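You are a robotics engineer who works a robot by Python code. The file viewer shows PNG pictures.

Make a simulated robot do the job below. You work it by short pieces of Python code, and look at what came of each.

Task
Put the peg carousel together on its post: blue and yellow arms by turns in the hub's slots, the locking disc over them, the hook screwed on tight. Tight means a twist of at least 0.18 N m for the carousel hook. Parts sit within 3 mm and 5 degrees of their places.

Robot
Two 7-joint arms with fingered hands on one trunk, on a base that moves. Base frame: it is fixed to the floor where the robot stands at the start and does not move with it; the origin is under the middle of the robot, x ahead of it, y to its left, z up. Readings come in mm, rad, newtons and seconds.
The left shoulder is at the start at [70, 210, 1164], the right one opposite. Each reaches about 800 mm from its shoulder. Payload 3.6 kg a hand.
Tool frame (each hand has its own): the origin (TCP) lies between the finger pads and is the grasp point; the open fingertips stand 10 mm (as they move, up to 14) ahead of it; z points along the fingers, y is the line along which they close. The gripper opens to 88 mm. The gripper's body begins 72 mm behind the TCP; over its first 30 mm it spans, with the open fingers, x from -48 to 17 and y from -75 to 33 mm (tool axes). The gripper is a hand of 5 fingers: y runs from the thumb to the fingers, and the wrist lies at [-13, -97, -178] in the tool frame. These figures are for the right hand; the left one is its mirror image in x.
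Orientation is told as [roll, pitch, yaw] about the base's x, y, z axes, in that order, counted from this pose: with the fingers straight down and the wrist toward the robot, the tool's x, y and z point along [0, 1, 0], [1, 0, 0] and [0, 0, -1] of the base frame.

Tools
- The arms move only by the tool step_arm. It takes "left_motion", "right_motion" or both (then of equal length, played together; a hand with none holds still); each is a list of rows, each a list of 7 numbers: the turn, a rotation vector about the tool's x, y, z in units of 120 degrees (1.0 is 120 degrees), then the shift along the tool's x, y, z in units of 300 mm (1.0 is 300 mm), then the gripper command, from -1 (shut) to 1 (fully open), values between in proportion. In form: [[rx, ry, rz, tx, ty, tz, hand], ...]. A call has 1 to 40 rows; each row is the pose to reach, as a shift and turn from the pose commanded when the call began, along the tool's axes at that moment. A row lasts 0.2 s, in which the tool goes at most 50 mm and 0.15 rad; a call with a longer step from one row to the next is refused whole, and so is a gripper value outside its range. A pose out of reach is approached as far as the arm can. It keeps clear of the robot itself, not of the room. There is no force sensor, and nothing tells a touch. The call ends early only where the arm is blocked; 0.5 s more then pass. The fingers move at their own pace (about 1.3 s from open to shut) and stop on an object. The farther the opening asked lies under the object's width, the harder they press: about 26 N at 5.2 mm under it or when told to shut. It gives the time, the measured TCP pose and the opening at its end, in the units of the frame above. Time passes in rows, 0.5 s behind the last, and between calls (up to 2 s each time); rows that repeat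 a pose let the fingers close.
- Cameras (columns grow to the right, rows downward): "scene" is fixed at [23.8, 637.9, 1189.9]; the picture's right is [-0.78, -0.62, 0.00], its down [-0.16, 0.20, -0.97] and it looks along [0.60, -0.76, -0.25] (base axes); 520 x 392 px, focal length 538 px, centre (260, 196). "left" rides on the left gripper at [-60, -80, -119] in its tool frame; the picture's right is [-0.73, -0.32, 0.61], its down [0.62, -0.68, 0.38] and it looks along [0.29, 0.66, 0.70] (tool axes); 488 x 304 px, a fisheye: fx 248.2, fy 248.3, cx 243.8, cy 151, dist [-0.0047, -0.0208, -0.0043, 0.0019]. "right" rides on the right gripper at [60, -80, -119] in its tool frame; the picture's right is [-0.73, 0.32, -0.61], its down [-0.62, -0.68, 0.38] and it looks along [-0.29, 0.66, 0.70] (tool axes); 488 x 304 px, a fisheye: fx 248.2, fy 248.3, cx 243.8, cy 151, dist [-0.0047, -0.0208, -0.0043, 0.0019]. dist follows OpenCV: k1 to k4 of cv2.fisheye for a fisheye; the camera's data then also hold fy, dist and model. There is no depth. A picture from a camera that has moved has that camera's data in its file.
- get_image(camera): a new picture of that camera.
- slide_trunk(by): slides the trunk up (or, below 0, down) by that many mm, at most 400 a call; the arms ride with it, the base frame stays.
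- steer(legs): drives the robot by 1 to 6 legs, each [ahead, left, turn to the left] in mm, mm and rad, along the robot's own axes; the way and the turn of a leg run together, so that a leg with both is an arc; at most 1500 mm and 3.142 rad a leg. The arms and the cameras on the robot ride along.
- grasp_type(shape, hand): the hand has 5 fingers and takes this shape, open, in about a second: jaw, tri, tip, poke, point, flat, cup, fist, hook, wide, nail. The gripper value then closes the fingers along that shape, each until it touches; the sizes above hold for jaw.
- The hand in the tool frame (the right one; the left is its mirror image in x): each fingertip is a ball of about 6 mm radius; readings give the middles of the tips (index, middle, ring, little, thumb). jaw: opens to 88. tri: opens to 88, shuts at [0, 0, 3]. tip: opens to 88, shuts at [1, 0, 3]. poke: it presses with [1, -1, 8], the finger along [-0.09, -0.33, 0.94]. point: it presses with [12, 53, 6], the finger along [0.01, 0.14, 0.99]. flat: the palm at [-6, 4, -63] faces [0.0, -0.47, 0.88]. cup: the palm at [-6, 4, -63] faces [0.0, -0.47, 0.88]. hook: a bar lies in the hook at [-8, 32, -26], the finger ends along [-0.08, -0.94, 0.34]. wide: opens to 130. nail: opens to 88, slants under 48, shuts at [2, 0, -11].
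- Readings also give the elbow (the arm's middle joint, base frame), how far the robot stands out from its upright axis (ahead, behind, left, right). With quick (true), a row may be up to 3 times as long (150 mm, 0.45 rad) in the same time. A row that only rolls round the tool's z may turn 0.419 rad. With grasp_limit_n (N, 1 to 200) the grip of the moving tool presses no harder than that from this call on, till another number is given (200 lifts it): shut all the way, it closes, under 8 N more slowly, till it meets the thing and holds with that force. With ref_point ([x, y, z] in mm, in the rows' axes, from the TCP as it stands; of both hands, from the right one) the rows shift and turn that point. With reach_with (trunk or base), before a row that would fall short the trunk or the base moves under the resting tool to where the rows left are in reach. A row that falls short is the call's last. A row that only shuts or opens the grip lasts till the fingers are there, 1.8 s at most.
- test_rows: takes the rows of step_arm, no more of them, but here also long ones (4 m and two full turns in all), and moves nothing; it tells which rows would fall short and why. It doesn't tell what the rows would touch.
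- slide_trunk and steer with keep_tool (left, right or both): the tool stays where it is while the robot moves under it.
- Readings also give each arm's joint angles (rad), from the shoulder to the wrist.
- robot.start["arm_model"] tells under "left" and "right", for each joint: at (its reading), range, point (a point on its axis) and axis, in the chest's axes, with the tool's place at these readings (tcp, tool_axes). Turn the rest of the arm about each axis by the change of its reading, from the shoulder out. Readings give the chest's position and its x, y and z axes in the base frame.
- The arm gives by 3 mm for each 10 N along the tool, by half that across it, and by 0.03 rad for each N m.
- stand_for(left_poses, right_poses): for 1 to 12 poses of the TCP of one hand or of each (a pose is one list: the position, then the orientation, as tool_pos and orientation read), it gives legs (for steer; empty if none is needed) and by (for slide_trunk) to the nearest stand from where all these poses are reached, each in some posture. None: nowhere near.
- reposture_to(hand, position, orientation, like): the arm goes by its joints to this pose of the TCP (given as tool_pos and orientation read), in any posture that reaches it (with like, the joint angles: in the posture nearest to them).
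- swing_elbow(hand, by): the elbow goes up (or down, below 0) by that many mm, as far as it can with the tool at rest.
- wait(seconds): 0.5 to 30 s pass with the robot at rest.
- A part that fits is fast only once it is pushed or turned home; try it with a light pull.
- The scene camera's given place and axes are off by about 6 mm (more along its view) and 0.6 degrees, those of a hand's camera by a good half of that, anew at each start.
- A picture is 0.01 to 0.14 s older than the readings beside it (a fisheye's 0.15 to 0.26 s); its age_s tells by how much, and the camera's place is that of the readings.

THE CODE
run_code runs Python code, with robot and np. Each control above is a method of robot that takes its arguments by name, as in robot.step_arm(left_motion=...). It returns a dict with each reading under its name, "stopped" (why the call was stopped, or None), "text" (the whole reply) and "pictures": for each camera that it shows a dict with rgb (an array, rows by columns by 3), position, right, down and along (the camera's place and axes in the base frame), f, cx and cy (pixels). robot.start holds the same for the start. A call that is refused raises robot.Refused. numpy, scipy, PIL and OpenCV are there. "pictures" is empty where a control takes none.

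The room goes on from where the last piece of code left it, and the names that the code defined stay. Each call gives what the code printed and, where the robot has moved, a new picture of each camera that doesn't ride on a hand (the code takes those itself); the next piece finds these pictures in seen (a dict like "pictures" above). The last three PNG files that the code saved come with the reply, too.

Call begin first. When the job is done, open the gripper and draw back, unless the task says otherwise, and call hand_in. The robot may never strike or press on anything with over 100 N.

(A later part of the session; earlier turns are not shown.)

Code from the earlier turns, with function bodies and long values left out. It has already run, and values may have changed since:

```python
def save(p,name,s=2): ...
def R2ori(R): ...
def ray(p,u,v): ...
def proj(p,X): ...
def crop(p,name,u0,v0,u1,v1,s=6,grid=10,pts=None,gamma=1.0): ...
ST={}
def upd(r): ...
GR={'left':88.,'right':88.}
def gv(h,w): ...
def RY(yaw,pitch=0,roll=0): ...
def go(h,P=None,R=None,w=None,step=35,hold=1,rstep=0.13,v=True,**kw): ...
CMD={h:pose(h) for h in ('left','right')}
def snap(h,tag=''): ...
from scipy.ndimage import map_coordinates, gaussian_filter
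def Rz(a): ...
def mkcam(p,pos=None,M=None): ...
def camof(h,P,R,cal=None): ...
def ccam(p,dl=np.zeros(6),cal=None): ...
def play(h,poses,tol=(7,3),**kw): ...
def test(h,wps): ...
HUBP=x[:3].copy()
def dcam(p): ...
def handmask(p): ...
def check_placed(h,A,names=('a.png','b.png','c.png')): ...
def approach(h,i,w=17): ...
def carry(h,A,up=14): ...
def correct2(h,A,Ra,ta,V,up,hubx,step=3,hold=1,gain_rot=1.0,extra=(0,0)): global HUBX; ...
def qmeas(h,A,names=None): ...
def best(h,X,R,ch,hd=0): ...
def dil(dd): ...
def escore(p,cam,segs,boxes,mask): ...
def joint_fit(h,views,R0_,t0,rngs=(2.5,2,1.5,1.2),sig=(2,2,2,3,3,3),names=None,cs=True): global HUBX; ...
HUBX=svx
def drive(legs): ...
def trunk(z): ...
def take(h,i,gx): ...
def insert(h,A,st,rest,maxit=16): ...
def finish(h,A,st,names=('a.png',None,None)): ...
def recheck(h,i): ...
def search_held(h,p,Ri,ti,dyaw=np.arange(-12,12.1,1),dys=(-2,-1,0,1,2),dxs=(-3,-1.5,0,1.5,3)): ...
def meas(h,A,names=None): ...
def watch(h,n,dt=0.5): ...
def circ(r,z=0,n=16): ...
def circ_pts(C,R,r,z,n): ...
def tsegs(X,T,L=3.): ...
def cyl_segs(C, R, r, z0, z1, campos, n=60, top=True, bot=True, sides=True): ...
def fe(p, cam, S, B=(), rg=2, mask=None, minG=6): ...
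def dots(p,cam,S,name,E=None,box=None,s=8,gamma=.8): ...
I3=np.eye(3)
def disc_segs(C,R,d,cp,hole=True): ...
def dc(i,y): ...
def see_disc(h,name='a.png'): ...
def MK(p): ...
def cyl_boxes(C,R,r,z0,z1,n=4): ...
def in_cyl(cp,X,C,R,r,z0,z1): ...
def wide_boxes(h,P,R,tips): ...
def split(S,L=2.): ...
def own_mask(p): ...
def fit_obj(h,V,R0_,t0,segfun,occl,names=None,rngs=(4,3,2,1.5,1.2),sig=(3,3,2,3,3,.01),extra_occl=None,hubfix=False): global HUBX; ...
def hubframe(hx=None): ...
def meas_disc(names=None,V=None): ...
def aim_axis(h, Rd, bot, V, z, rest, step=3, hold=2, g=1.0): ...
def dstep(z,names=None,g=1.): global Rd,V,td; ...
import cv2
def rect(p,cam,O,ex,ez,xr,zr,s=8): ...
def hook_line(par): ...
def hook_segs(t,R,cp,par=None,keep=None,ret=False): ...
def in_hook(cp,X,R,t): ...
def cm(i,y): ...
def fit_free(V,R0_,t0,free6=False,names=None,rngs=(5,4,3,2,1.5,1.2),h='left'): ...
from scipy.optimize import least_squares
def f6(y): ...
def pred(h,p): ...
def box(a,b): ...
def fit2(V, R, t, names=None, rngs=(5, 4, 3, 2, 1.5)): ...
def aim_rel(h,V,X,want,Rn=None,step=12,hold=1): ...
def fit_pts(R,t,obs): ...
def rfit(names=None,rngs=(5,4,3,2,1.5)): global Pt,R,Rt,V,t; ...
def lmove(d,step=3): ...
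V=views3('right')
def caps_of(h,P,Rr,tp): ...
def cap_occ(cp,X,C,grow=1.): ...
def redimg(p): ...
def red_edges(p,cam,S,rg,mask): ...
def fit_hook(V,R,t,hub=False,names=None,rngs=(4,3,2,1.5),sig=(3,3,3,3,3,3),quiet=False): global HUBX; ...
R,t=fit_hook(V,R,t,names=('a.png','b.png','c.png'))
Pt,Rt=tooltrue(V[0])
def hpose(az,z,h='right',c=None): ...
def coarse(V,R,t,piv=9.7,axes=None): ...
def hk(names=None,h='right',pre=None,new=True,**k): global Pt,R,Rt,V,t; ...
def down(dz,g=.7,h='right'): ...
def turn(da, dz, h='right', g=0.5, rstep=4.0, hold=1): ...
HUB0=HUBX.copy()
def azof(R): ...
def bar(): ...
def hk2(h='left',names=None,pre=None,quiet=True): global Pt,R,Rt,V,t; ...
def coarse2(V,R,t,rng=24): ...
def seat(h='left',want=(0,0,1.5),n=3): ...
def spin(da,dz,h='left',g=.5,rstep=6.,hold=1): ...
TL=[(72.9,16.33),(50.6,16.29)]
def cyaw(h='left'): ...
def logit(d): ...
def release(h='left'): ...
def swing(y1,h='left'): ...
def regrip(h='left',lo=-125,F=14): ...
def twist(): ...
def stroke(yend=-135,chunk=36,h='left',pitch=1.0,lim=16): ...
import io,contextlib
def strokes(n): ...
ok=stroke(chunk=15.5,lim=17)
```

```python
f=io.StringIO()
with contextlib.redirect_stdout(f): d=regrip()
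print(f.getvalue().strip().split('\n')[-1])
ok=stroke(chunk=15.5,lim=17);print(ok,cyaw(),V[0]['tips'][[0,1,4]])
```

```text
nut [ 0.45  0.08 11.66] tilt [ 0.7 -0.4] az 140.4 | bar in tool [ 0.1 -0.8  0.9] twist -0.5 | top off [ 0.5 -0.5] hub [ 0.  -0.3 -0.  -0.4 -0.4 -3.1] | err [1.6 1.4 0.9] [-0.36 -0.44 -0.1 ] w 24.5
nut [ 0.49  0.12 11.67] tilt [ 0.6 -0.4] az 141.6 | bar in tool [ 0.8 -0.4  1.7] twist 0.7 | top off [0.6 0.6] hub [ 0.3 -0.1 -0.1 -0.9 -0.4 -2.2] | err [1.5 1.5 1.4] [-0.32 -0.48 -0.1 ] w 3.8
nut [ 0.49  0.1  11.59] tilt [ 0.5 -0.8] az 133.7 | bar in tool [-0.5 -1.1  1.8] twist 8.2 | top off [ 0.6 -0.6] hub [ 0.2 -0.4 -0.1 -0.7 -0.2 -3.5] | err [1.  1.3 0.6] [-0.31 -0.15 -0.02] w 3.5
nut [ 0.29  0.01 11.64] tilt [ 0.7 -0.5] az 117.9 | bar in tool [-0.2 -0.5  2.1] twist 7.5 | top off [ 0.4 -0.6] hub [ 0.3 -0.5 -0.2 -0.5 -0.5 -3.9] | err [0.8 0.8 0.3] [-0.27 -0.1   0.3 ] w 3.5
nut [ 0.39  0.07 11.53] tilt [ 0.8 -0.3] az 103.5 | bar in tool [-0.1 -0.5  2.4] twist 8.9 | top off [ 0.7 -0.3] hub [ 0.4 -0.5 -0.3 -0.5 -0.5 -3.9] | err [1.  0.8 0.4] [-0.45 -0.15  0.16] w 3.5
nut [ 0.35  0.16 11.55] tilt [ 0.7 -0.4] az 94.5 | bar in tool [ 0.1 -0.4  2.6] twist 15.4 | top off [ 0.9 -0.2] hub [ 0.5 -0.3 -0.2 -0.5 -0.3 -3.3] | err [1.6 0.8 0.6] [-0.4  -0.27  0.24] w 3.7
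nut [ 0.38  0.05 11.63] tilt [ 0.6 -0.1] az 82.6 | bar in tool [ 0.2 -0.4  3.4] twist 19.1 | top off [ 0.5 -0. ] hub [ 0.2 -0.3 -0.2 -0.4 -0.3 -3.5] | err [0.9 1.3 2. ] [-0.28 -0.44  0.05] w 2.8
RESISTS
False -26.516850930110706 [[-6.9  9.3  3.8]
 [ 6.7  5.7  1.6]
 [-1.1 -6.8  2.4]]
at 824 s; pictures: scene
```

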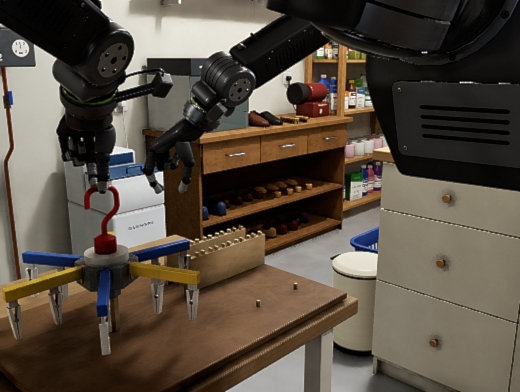

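```python
def cam_motion(pa,pb):
    # small motion of a hand between two of its pictures, from the still background
    ca=dcam(pa);ga,gb=[cv2.cvtColor(p['rgb'],cv2.COLOR_RGB2GRAY) for p in (pa,pb)]
    nz=lambda g:np.clip(128+60*(g-gaussian_filter(g.astype(float),6))/(np.sqrt(gaussian_filter((g-gaussian_filter(g.astype(float),6))**2,6))+6),0,255).astype(np.uint8)
    m=~(cv2.dilate(handmask(pa).astype(np.uint8),np.ones((25,25)))>0);yy,xx=np.mgrid[:304,:488];m&=np.hypot(xx-244,yy-151)<250
    q=cv2.goodFeaturesToTrack(ga,400,.01,6,mask=m.astype(np.uint8))
    q2,st,_=cv2.calcOpticalFlowPyrLK(nz(ga),nz(gb),q,None,winSize=(15,15),maxLevel=2);q=q[st[:,0]>0,0];q2=q2[st[:,0]>0,0]
    X=[];keep=[]
    for u,v in q:
        dd=ray(ca,u,v);cp=ca['position'];P=cp+dd*1500;ok=True
        if dd[2]<-.05:
            T=cp+dd*(816-cp[2])/dd[2];P=T if (430<T[0]<950 and -110<T[1]<640) else cp+dd*min(2500,-cp[2]/dd[2])
            for z in (860,890,920):
                if np.linalg.norm((cp+dd*(z-cp[2])/dd[2]-HUBP)[:2])<150: ok=False
        X.append(P);keep.append(ok)
    X=np.array(X)[keep];q=q[keep];q2=q2[keep]
    s=least_squares(lambda y:(proj(ccam(pa,y),X)-proj(ccam(pa),X)-(q2-q)).ravel(),np.zeros(6),loss='cauchy',f_scale=.1)
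    sd=np.sqrt(np.diag(np.linalg.inv(s.jac.T@s.jac)))*np.median(np.abs(s.fun))*1.5
    print('   pts',len(X),'med',np.median(np.abs(s.fun)).round(3),'shift',s.x[:3].round(2),'rot mrad',s.x[3:].round(2),'sd',sd[5].round(2),'-> torque',round(-s.x[5]/30,3));return s.x
pa=snap('left');oa=np.array(ST['left_orientation']);qa=np.array(ST['left_joint angles']);az0=azof(R)
go('left',w=26,hold=3)
pb=snap('left');print(np.array(ST['left_orientation'])-oa,np.array(ST['left_joint angles'])-qa)
x=cam_motion(pa,pb);d=hk2()
```

```text
left at [ 621.6  228.6 1022.5] [ -0.17  -0.46 -26.47] err [0.41 1.2  0.13] [-0.36 -0.33  0.05] w 24.9
[-0.  0.  0.] [-0.  0. -0. -0.  0.  0. -0.]
   pts 175 med 0.081 shift [ 0.28  0.6  -1.85] rot mrad [ 0.08  2.05 -5.48] sd 0.11 -> torque 0.183
nut [ 0.36  0.15 11.68] tilt [ 0.7 -0.4] az 82.1 | bar in tool [-1.1  0.1  1.9] twist 18.7 | top off [ 0.5 -0.7] hub [ 0.2 -0.4 -0.2 -0.2 -0.4 -3.2] | err [0.4 1.2 0.1] [-0.36 -0.33  0.05] w 24.9
at 826 s; pictures: scene
```

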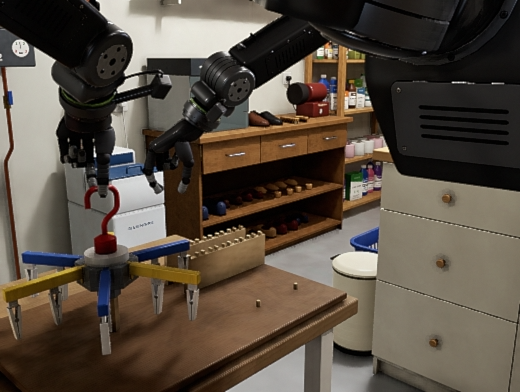

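```python
swing(azof(R)-90);d=hk2();d=seat(want=(0,0,.3))
go('left',w=12,hold=0,v=False,grasp_limit_n=200);go('left',w=0,hold=3,v=False,grasp_limit_n=200);print(gv('left',0))
d=hk2();print(V[0]['tips'][[0,1,4]].tolist())
for k in range(7):
    zb=(Rt.T@(bar()-Pt))[2];a0=azof(R);spin(-12,0);d=hk2(pre=(R@Rz(-8),t));logit(d);print('   ',V[0]['tips'][[0,1,4]].tolist())
    if twist()>27 or (Rt.T@(bar()-Pt))[2]>4.5: break
```

```text
nut [ 0.4   0.04 11.6 ] tilt [ 0.6 -0.4] az 82.3 | bar in tool [-3.4 -0.7  0.7] twist 0.4 | top off [ 0.7 -0.9] hub [ 0.2 -0.3 -0.2 -0.2 -0.3 -3. ] | err [ 0.5  1.4 -1.4] [-0.4   0.06 -0.12] w 24.5
nut [ 0.39  0.07 11.57] tilt [ 0.6 -0.4] az 82.2 | bar in tool [-0.8 -0.2  0.7] twist 0.2 | top off [ 0.5 -0.8] hub [ 0.2 -0.3 -0.1 -0.2 -0.3 -3.2] | err [ 1.3  2.8 -0.4] [-0.4   0.06 -0.12] w 24.5
-1.0
nut [ 0.4   0.09 11.56] tilt [ 0.7 -0.5] az 83.1 | bar in tool [-0.1  0.1  0.9] twist 1.2 | top off [ 0.5 -0.7] hub [ 0.1 -0.3 -0.2 -0.3 -0.4 -1.8] | err [ 1.3  2.8 -0.7] [-0.41 -0.06 -0.12] w 3.1
[[-7.3, 7.1, 3.0], [8.3, 7.1, 3.6], [0.2, -7.0, 1.6]]
nut [ 0.39  0.13 11.59] tilt [ 0.6 -0.3] az 82.1 | bar in tool [-1.1 -0.5  1.4] twist 12.0 | top off [-0.5 -1.5] hub [-0.1 -0.7 -0.2  0.1 -0.7 -2.7] | err [ 1.4  2.5 -0.3] [-0.08 -0.22  0.07] w 1.3
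    [[-7.7, 7.3, 2.5], [6.9, 5.4, 3.0], [-2.0, -7.9, 2.1]]
nut [ 0.39  0.1  11.62] tilt [ 0.5 -0.3] az 79.6 | bar in tool [-1.4 -1.   0.7] twist 21.3 | top off [-0.7 -1.7] hub [-0.1 -0.8 -0.2  0.1 -0.8 -2.9] | err [ 1.6  1.5 -0.3] [-0.32 -0.07  0.1 ] w 1.7
    [[-6.8, 8.9, 3.7], [6.8, 4.2, 2.9], [-3.3, -7.5, 2.6]]
nut [ 0.37  0.15 11.62] tilt [ 0.6 -0.3] az 68.6 | bar in tool [-0.8 -0.8  1.4] twist 22.2 | top off [ 0.1 -1. ] hub [ 0.1 -0.5 -0.3 -0.1 -0.5 -3.5] | err [1.9 0.8 0.9] [-0.77 -0.14  0.24] w 2.2
    [[-6.8, 8.9, 3.7], [9.9, 2.8, 2.1], [-2.4, -8.2, 2.3]]
nut [ 0.35  0.16 11.62] tilt [ 0.5 -0.1] az 59.0 | bar in tool [-1.4 -1.3  1.4] twist 24.7 | top off [-0.4 -0.5] hub [ 0.  -0.5 -0.3 -0.1 -0.7 -3.5] | err [2.1 0.9 1.3] [-0.4  -0.13  0.38] w 0.8
    [[-6.8, 8.9, 3.7], [5.1, 4.2, 3.2], [-2.4, -8.2, 2.3]]
nut [ 0.4   0.06 11.66] tilt [0.6 0.1] az 49.5 | bar in tool [-1.5 -1.3  2.3] twist 27.1 | top off [-0.5 -0.4] hub [-0.  -0.4 -0.2 -0.1 -0.8 -3.9] | err [1.1 1.2 1.2] [-0.68 -0.15  0.23] w 1.0
    [[-6.7, 10.4, 4.3], [7.2, 4.1, 2.3], [-2.5, -8.5, 1.8]]
at 837 s; pictures: scene
```

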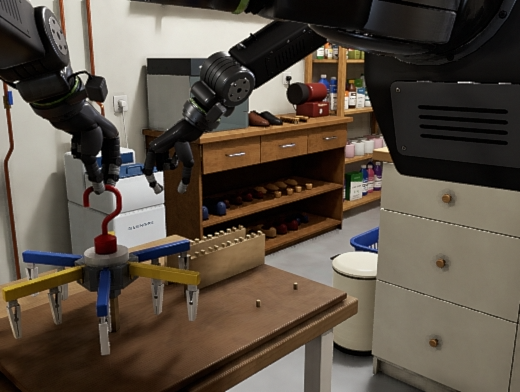

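```python
pa=snap('left');oa=np.array(ST['left_orientation']);qa=np.array(ST['left_joint angles'])
go('left',w=30,hold=3)
pb=snap('left');print((np.array(ST['left_orientation'])-oa)*1000,(np.array(ST['left_joint angles'])-qa)*1000)
x=cam_motion(pa,pb);d=hk2()
go('left',hold=3,v=False);pc=snap('left');x=cam_motion(pb,pc)
go('left',CMD['left'][0]+[0,0,35],step=12,hold=0)
go('left',HUBP+[10,145,140],RY(-30))
go('left',HUBP+[15,150,65],RY(-25),hold=2)
d=hk2('right',names=('a.png','b.png','c.png'))
```

```text
left at [ 619.   228.3 1023.6] [ -0.23  -0.4  -68.07] err [-2.62  0.87  1.56] [-0.46  0.06 -0.17] w 30.5
[-2.  5. -7.] [-5. -1.  2. -1.  2. -3. -7.]
   pts 191 med 0.119 shift [-1.68 -0.6  -1.39] rot mrad [  1.72   2.19 -14.14] sd 0.14 -> torque 0.471
nut [ 0.37  0.06 11.64] tilt [ 0.5 -0. ] az 49.5 | bar in tool [ 0.7 -0.7  0.6] twist 27.6 | top off [-0.  -0.4] hub [-0.  -0.2 -0.1  0.  -0.4 -3. ] | err [-2.6  0.9  1.6] [-0.46  0.06 -0.17] w 30.5
   pts 183 med 0.024 shift [ 0.07  0.02 -0.  ] rot mrad [ 0.   -0.11  0.16] sd 0.02 -> torque -0.005
left at [ 622.9  227.9 1055.8] [ -0.23  -0.4  -68.07] err [ 1.28  0.47 -1.24] [-0.46  0.06 -0.17] w 30.5
left at [ 632.3  375.1 1058.6] [ -0.23  -0.17 -30.02] err [ 0.66  1.15 -1.91] [-0.28 -0.03 -0.02] w 30.5
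left at [638.  379.8 985. ] [  0.    -0.11 -25.27] err [ 1.36  0.85 -0.51] [-0.05 -0.1  -0.27] w 30.5
nut [ 0.33  0.19 11.45] tilt [ 0.8 -0.1] az 49.2 | bar in tool [189.   46.9 -45.9] twist -75.9 | top off [ 0.6 -0.5] hub [ 0.3 -0.5 -0.2 -0.1 -0.5 -3. ] | err [1.1 3.8 0.8] [-0.14 -0.1   0.07] w 26.7
at 844 s; pictures: scene, a.png, b.png, c.png
```

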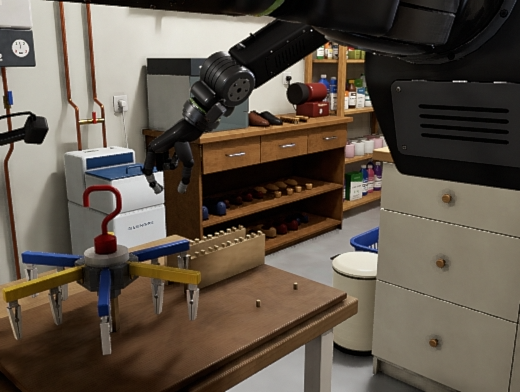

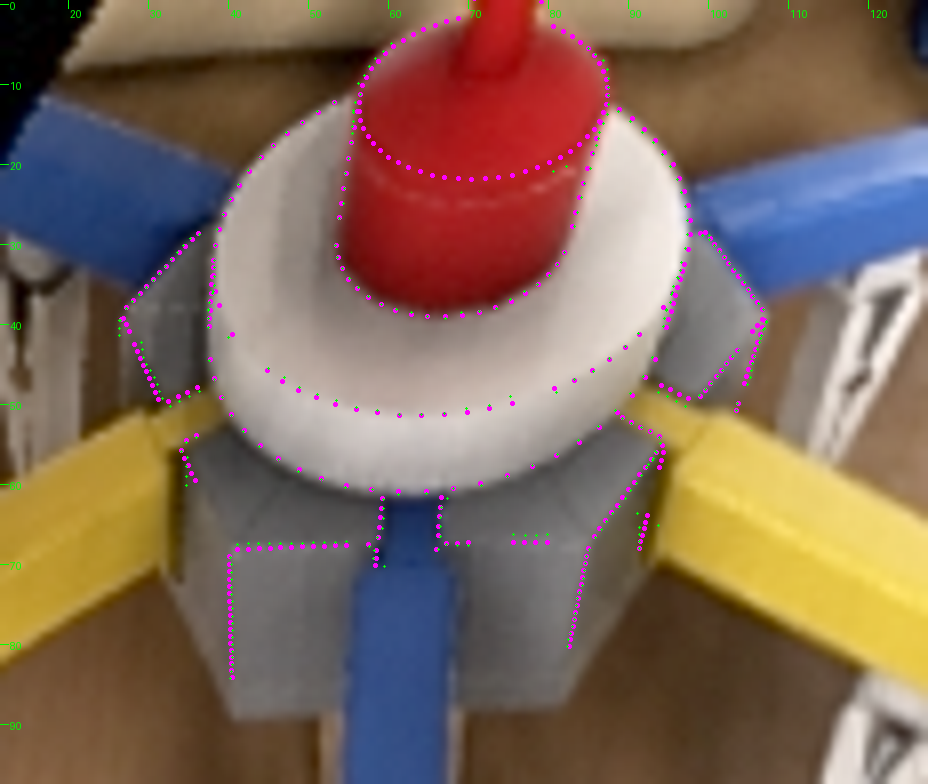

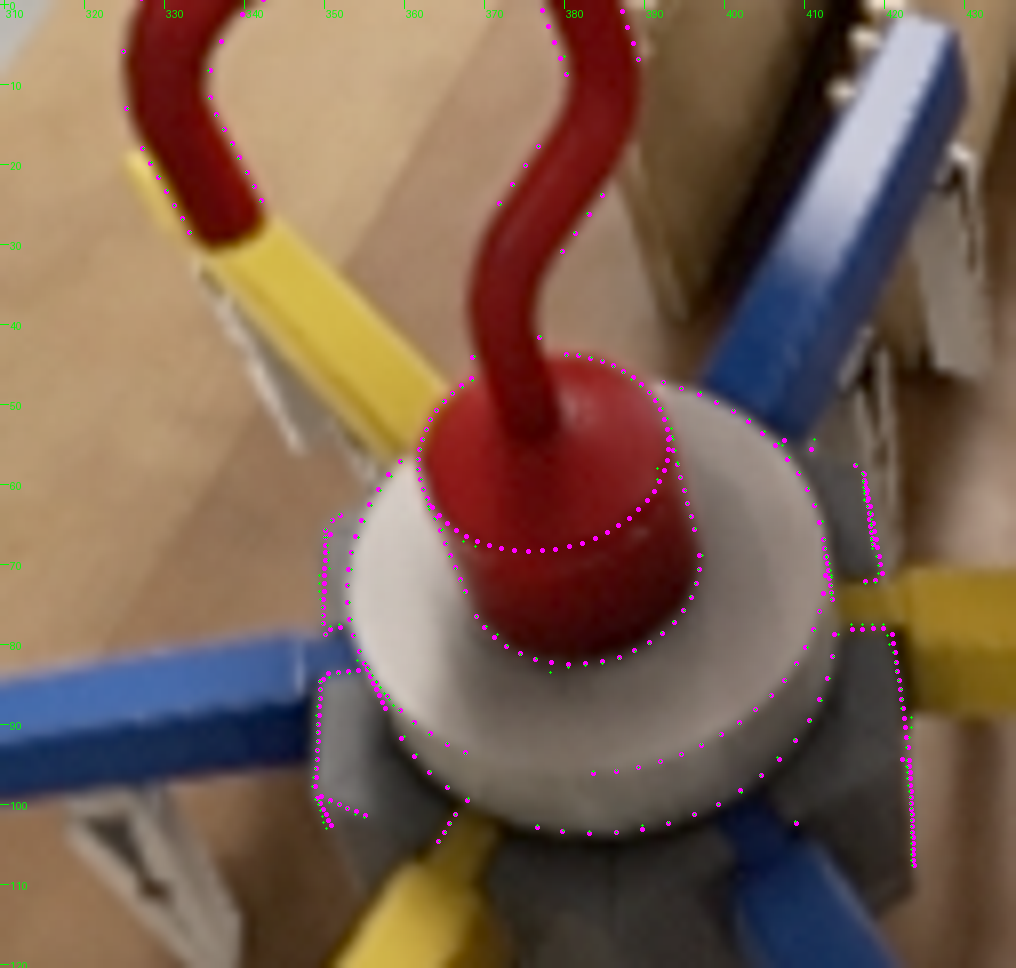

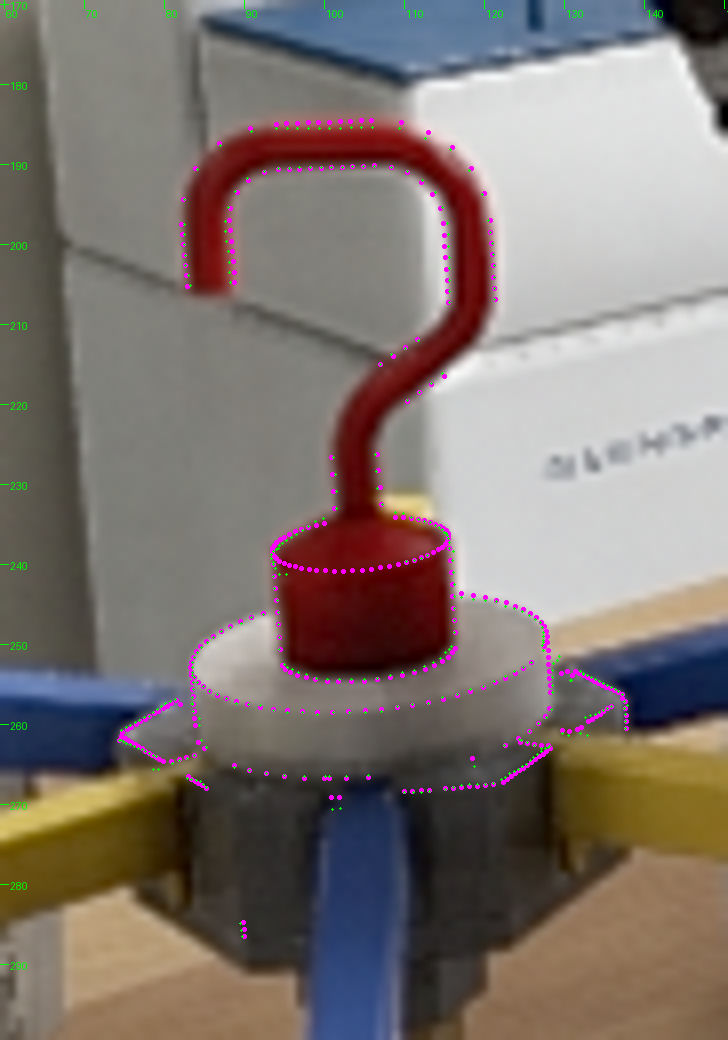

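```python
upd(robot.grasp_type(shape='tip',hand='right'));GR['right']=88;print(ST['right_fingertips'])
go('right',w=52,v=False,grasp_limit_n=200)
Rg=RY(50,0,45);NC=t+R@[0,0,12.5]
print(test('right',[(NC-Rg[:,2]*130+[0,0,0],Rg),(NC-Rg[:,2]*50,Rg),(NC,Rg),(NC,RY(20,0,45)),(NC,RY(-10,0,45))]))
go('right',NC-Rg[:,2]*140,Rg,rstep=.1)
go('right',NC-Rg[:,2]*45,Rg,step=15,hold=2)
d=hk2('right',names=('a.png','b.png'));print('nut in tool',Rt.T@(t+R@[0,0,12.5]-Pt),V[0]['tips']);save(V[0],'c.png')
```

```text
[[1.4, 49.0, 1.9], [-7.1, -3.4, -36.5], [-21.4, -5.6, -48.3], [-31.4, -6.5, -52.2], [0.2, -49.1, 1.4]]
every row is in reach
right fingertips at the last pose, as now bent (base frame): [[654.0, 228.0, 942.0], [613.0, 198.0, 967.0], [608.0, 185.0, 963.0], [605.0, 174.0, 959.0], [591.0, 238.0, 943.0]]
right at [ 697.3  169.5 1043.8] [45.09 -0.06 49.96] err [-0.78  4.51  0.59] [ 0.1   0.03 -0.04] w 50.7
right at [646.6 212.6 976.9] [45.03  0.11 49.85] err [-0.02  4.43  0.86] [-0.07  0.1  -0.15] w 50.7
nut [ 0.42 -0.1  11.44] tilt [0.8 0.4] az 48.9 | bar in tool [ 51.6  -3.5 -10. ] twist 89.0 | top off [ 0.5 -0.4] hub [ 0.4 -0.5 -0.1  0.  -0.6 -2.9] | err [-0.   4.4  0.9] [-0.07  0.1  -0.15] w 50.7
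nut in tool [-2.5  -3.68 43.8 ] [[ -0.2  31.6   2.8]
 [ -8.2  -3.2 -40.5]
 [-21.4  -5.6 -48.3]
 [-31.4  -6.5 -52.2]
 [ -0.1 -31.7   2.3]]
at 852 s; pictures: scene, a.png, b.png, c.png
```

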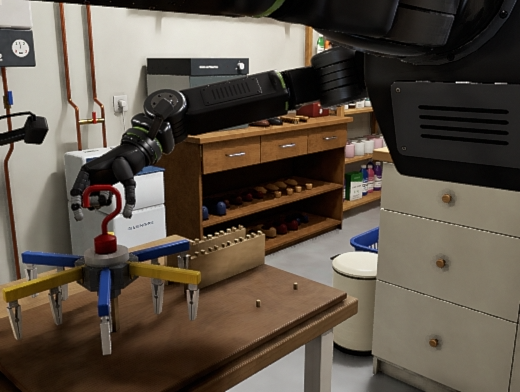

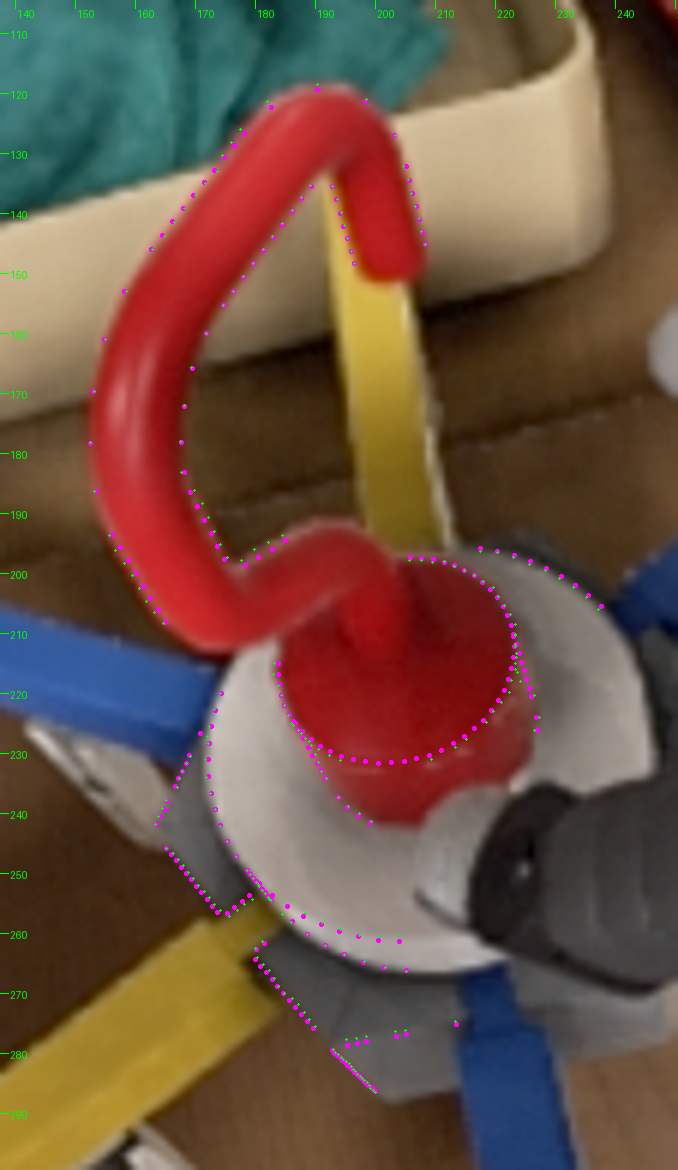

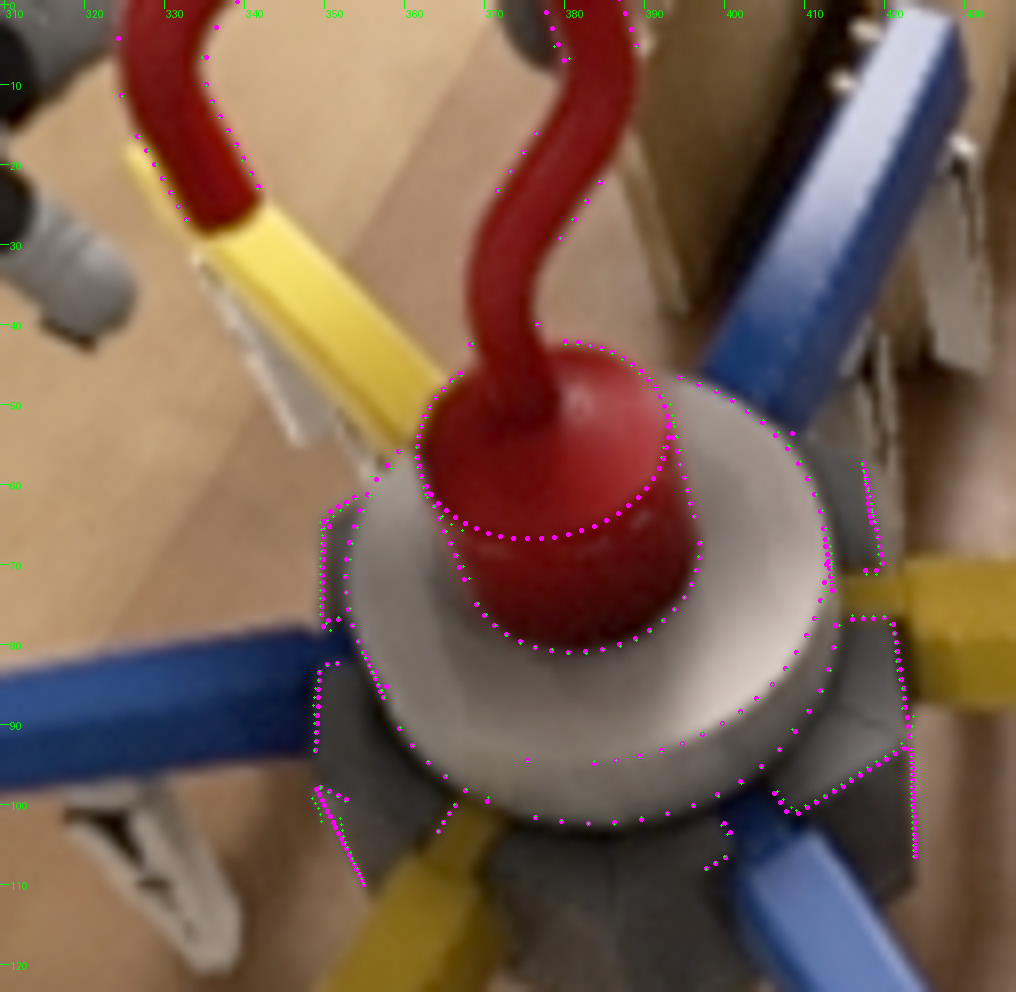

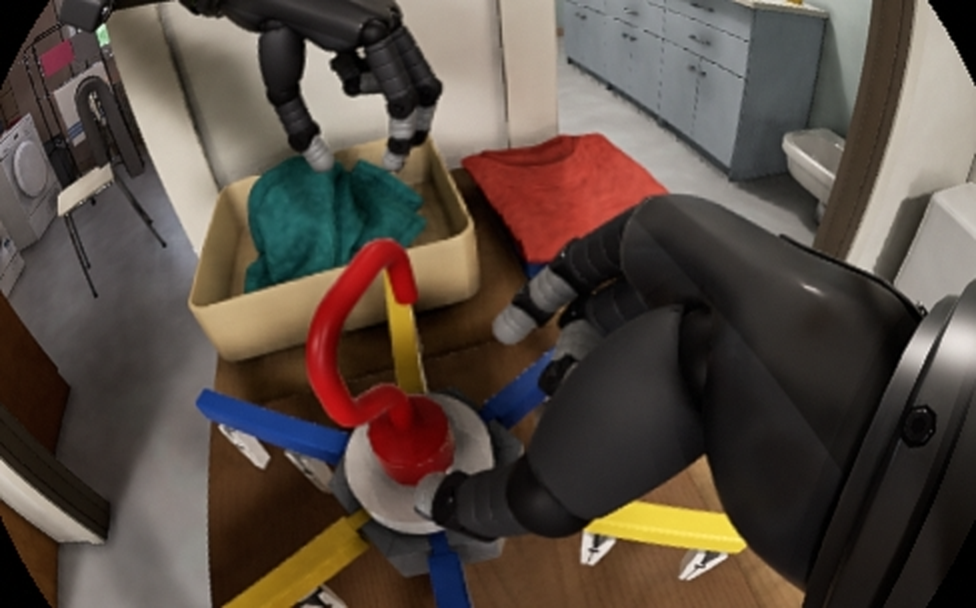

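```python
c0=mkcam(V[0],*camof('right',np.zeros(3),I3))
for u,v in ((277,188),(270,190),(287,170),(256,163)):
    dd=ray(c0,u,v);print([(c0['position']+dd*(xx-c0['position'][0])/dd[0]).round() for xx in (0,-8)])
aim_rel('right',V,t+R@[0,0,12.5],(0,-.3,13),step=8,hold=2)
d=hk2('right');print('nut in tool',Rt.T@(t+R@[0,0,12.5]-Pt));save(V[0],'a.png');crop(V[1],'b.png',310,0,440,110,s=8,gamma=.6);crop(V[2],'c.png',60,160,160,290,s=8,gamma=.6)
```

```text
[array([  0.,  -2., -32.]), array([ -8.,   7., -21.])]
[array([ -0.,  -2., -27.]), array([ -8.,   8., -15.])]
[array([  0.,   8., -36.]), array([ -8.,  20., -25.])]
[array([ 0., 30., -1.]), array([-8., 45., 15.])]
nut [ 0.3   0.32 11.73] tilt [0.4 0.2] az 49.4 | bar in tool [ 54.7  -0.1 -43.5] twist 89.5 | top off [ 0.3 -0.6] hub [ 0.3 -0.6 -0.2  0.2 -0.3 -3.4] | err [-1.7  1.9 -0.3] [-0.07  0.1  -0.15] w 50.7
nut in tool [ 0.74  0.14 10.5 ]
at 853 s; pictures: scene, a.png, b.png, c.png
```

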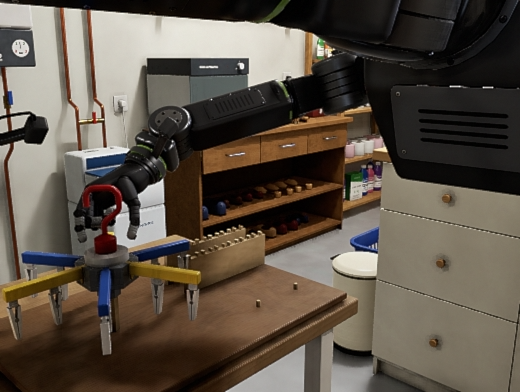

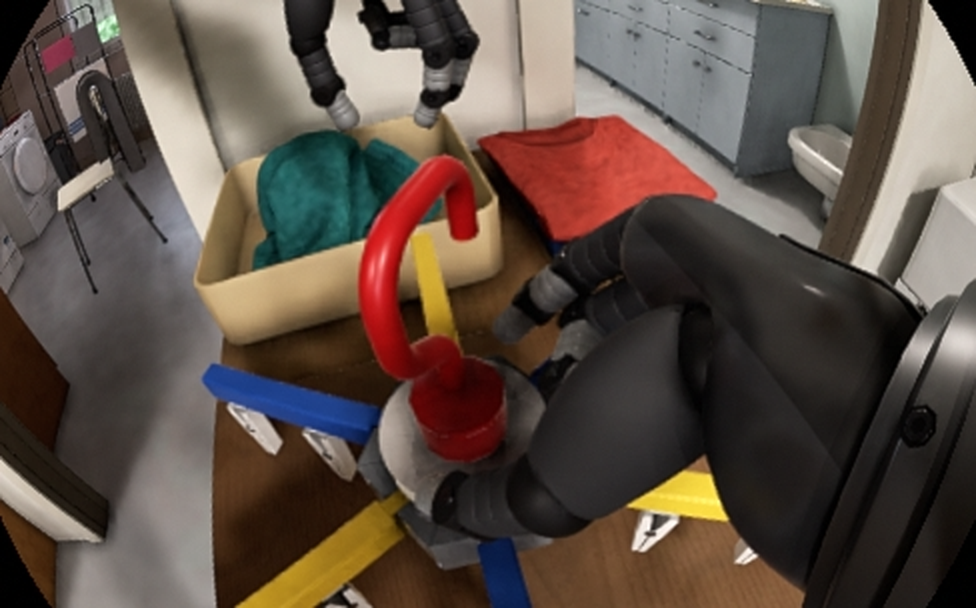

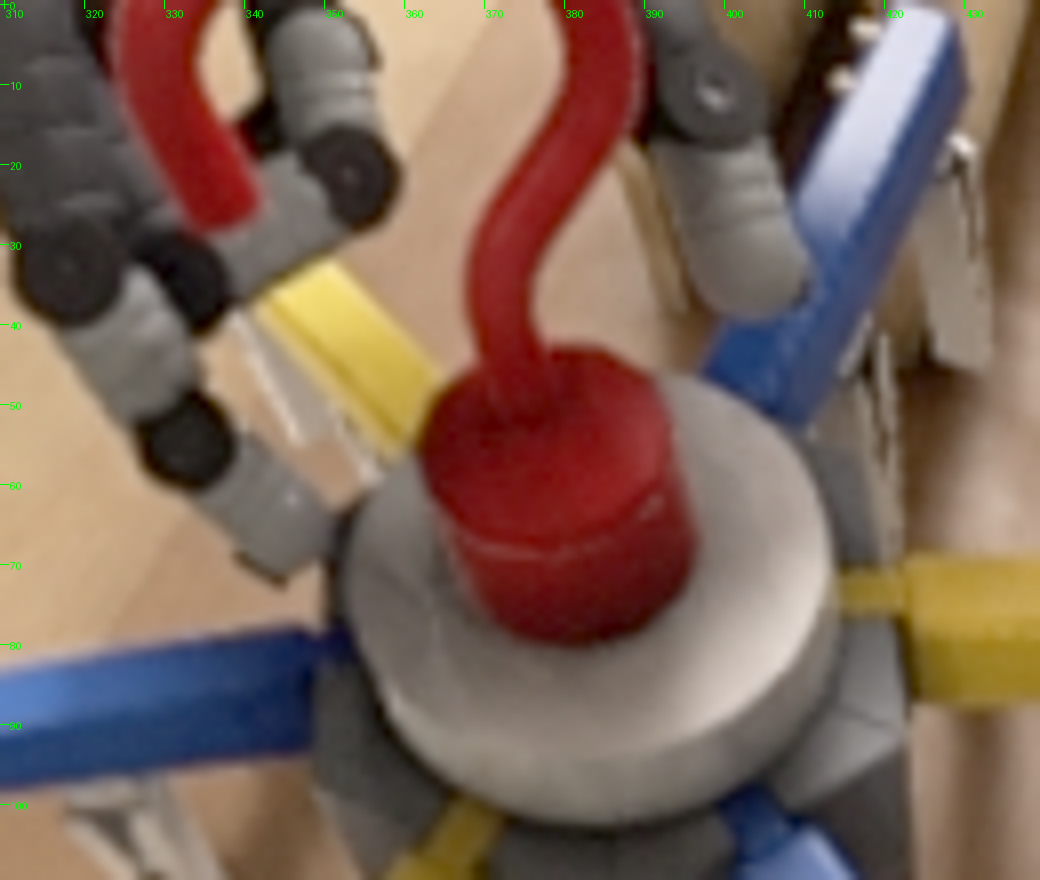

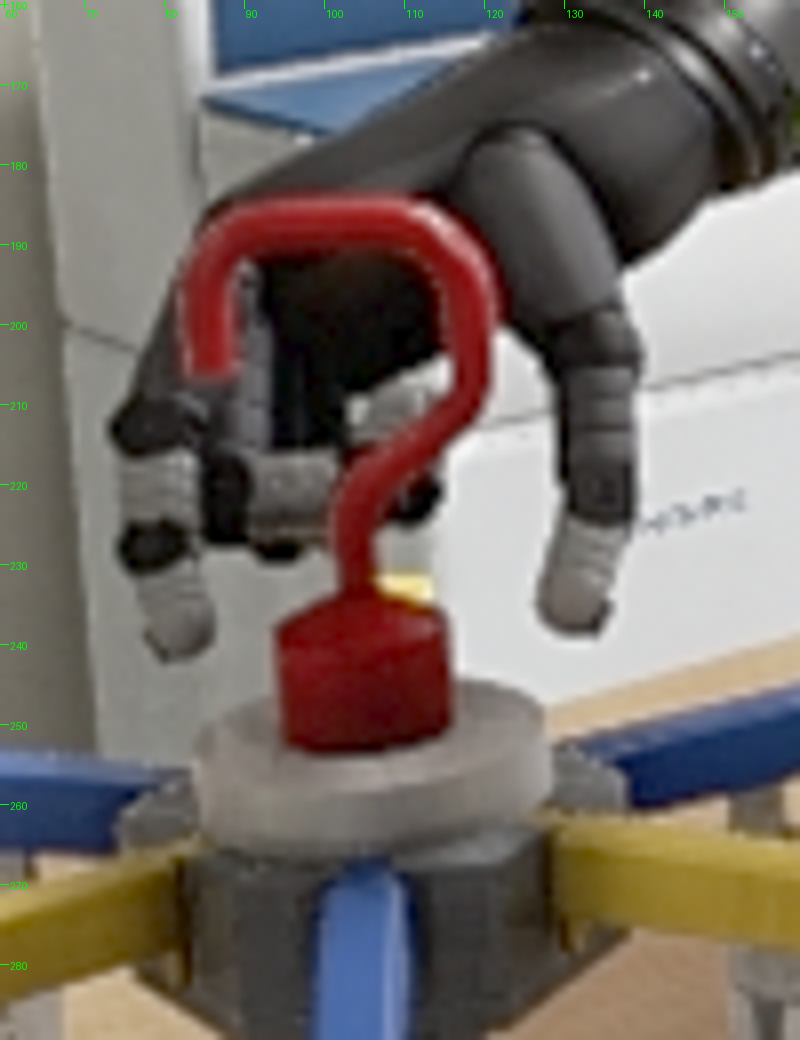

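```python
wantn=np.array([0,-.3,1.5])
for k in range(3):
    aim_rel('right',V,t+R@[0,0,12.],wantn,step=4,hold=2);d=hk2('right');e=Rt.T@(t+R@[0,0,12.]-Pt);print('   nut in tool',e)
    if np.abs(e-wantn).max()<1.1: break
go('right',w=33,hold=0,v=False);go('right',w=16,hold=3,v=False,grasp_limit_n=200)
d=hk2('right');print('   nut in tool',Rt.T@(t+R@[0,0,12.]-Pt),V[0]['tips'][[0,4]].tolist())
NUT0=t.copy()
def nturn(da):
    h='right';Pc,Rc=CMD[h];rel=Pt-t;n=max(1,int(np.ceil(abs(da)/3)));ps=[];c=np.r_[(HUB0[:2]*0+[.2,-.5]-HUBX[:2])*.5,0]
    for k in range(1,n+1):
        Q=Rz(da*k/n);ps.append((Pc+Q@rel-rel+c*k/n,Q@Rc,GR[h]))
    play(h,ps+[ps[-1]]*2);d=hk2(h,pre=(R@Rz(da*.7),t));print('   hand yaw',round(np.degrees(R2ori(Rt))[2],1),'nut in tool',(Rt.T@(t+R@[0,0,12.]-Pt)).round(1),V[0]['tips'][[0,4]].tolist());return d
for k in range(2): d=nturn(-8)
crop(V[1],'b.png',310,0,440,110,s=8,gamma=.6);crop(V[2],'c.png',60,160,160,290,s=8,gamma=.6)
```

```text
nut [ 0.24  0.38 11.59] tilt [0.6 0.1] az 48.9 | bar in tool [ 55.1  -1.2 -52.1] twist 89.0 | top off [ 0.6 -0.9] hub [ 0.5 -0.8 -0.3  0.2 -0.4 -3.3] | err [-0.6  1.8 -0.4] [-0.07  0.1  -0.15] w 50.7
   nut in tool [ 0.99 -1.13  2.4 ]
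nut [ 0.54  0.49 11.26] tilt [ 1.2 -1.1] az 54.6 | bar in tool [ 56.1   1.7 -48.2] twist -85.3 | top off [0.2 1.2] hub [ 0.5 -0.1 -0.3 -1.6 -1.3 -0.8] | err [-0.7  1.5 -0.8] [-0.15  0.17 -0.15] w 20.3
   nut in tool [1.51 1.57 5.83] [[1.1, 17.9, 2.3], [-0.8, -15.4, 2.2]]
nut [ 0.5   0.24 11.5 ] tilt [ 0.5 -0.9] az 49.1 | bar in tool [ 56.   -0.1 -50.6] twist -83.3 | top off [-0.8  0. ] hub [ 0.4 -0.4 -0.2 -1.  -1.2 -3.1] | err [ 0.3  1.2 -0.3] [-0.25  0.16  0.34] w 19.9
   hand yaw 42.4 nut in tool [1.2 0.9 3.3] [[0.4, 18.1, 3.0], [-1.1, -16.5, 2.2]]
nut [ 0.57  0.01 11.09] tilt [ 1.  -0.3] az 48.2 | bar in tool [ 55.8   1.4 -50.1] twist -76.4 | top off [-0.  -0.1] hub [ 0.8 -0.6 -0.1 -0.7 -1.4 -3.1] | err [-0.5 -0.6 -0.2] [-0.22 -0.22  0.61] w 20.2
   hand yaw 34.6 nut in tool [1.1 1.5 3.9] [[0.9, 17.8, 4.1], [-3.1, -15.1, 1.7]]
at 860 s; pictures: scene, b.png, c.png
```

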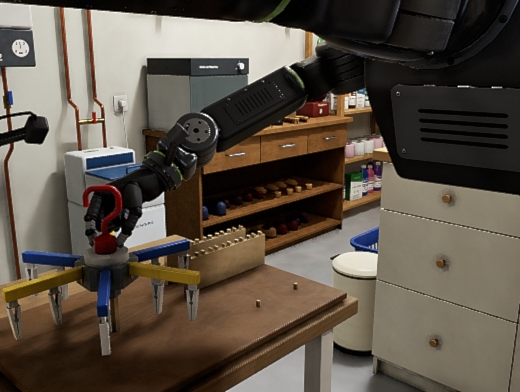

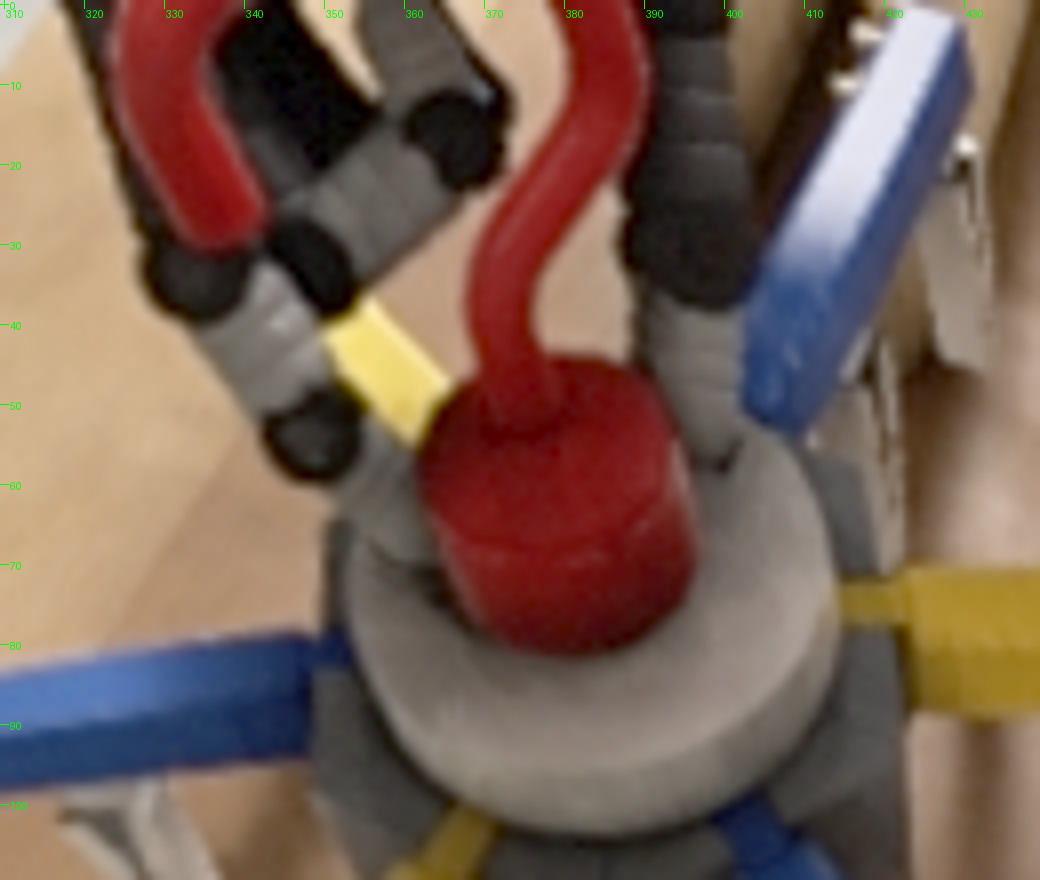

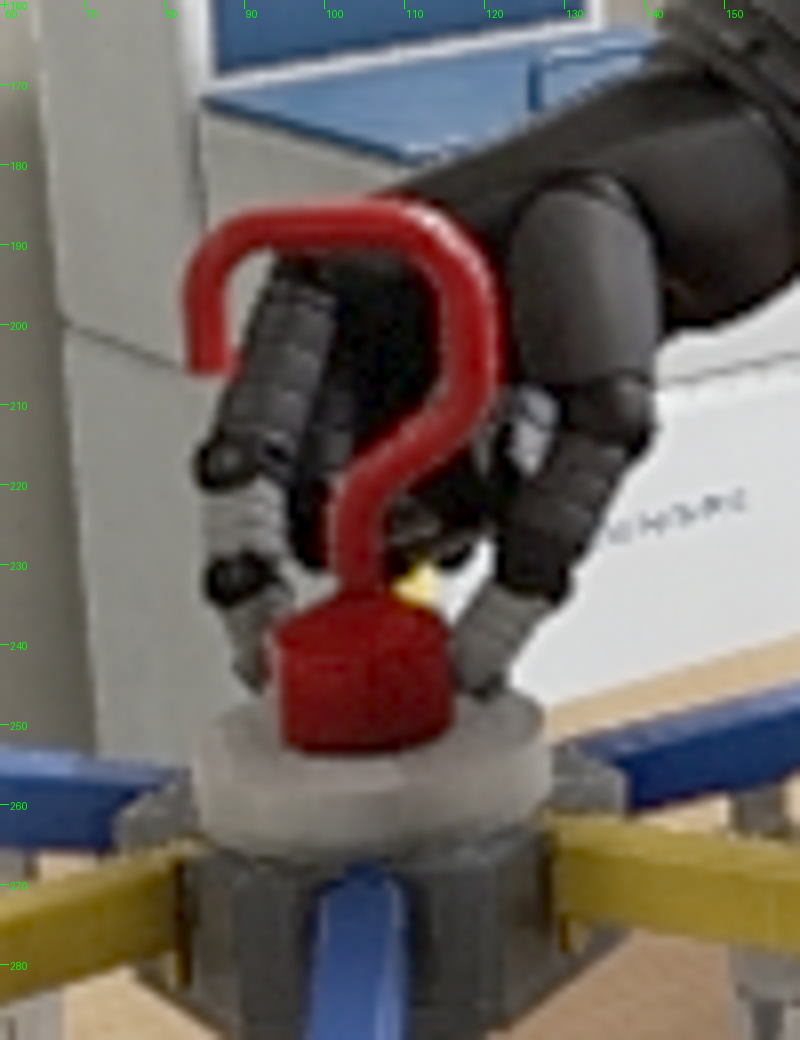

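```python
go('right',CMD['right'][0]+np.r_[CMD['right'][1][:2,2]*2.0,0],step=2,hold=1,v=False);d=hk2('right')
for k in range(4):
    d=nturn(-6)
    if (Rt.T@(t+R@[0,0,12.]-Pt))[2]>7 or ST['right_gripper_width']<17.5: break
crop(V[1],'b.png',310,0,440,110,s=8,gamma=.6);crop(V[2],'c.png',60,160,160,290,s=8,gamma=.6)
```

```text
nut [ 0.56 -0.02 11.1 ] tilt [ 1.  -0.3] az 48.5 | bar in tool [ 55.9   1.4 -50.2] twist -76.1 | top off [ 0.1 -0.1] hub [ 0.9 -0.7 -0.2 -0.8 -1.4 -2.9] | err [ 0.2 -1.8 -0.2] [-0.22 -0.22  0.61] w 20.2
nut [ 0.71  0.16 11.07] tilt [ 1.1 -0.5] az 44.2 | bar in tool [ 55.8   1.4 -49.8] twist -74.3 | top off [ 0.4 -0.2] hub [ 1.  -0.7 -0.2 -0.9 -1.5 -2.8] | err [ 0.6 -1.4 -1.1] [-0.33  0.08  0.53] w 20.2
   hand yaw 28.5 nut in tool [1.3 2.  4.4] [[0.9, 17.8, 4.1], [-2.4, -15.1, 0.7]]
nut [ 0.52  0.16 11.29] tilt [ 1.  -0.2] az 37.8 | bar in tool [ 56.9   2.3 -48.9] twist -75.0 | top off [ 0.9 -0. ] hub [ 1.1 -0.6 -0.3 -0.6 -1.1 -3. ] | err [ 2.3 -1.8 -0.4] [ 0.   -0.06  0.69] w 20.1
   hand yaw 22.7 nut in tool [2.3 2.1 5.2] [[-0.4, 17.9, 2.7], [-1.2, -15.5, 2.2]]
nut [ 0.58  0.11 11.37] tilt [0.7 0.2] az 33.2 | bar in tool [ 57.1   2.3 -48.8] twist -73.7 | top off [1.  0.1] hub [ 1.2 -0.6 -0.4 -0.3 -0.8 -2.9] | err [ 2.9 -2.2 -0.5] [ 0.03 -0.17  0.79] w 20.2
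   hand yaw 16.9 nut in tool [2.3 2.1 5.1] [[-0.4, 17.9, 2.7], [-1.2, -15.5, 2.2]]
nut [ 0.38  0.11 11.42] tilt [1.2 0. ] az 30.9 | bar in tool [ 56.5   3.1 -50.2] twist -69.6 | top off [1.  0.4] hub [ 0.9 -0.1 -0.6 -0.4 -1.  -3.1] | err [ 1.7  0.1 -0.6] [ 0.02 -0.58  0.43] w 20.8
   hand yaw 10.4 nut in tool [1.9 2.2 3.9] [[-0.4, 17.9, 2.7], [1.5, -15.4, 1.3]]
at 865 s; pictures: scene, b.png, c.png
```

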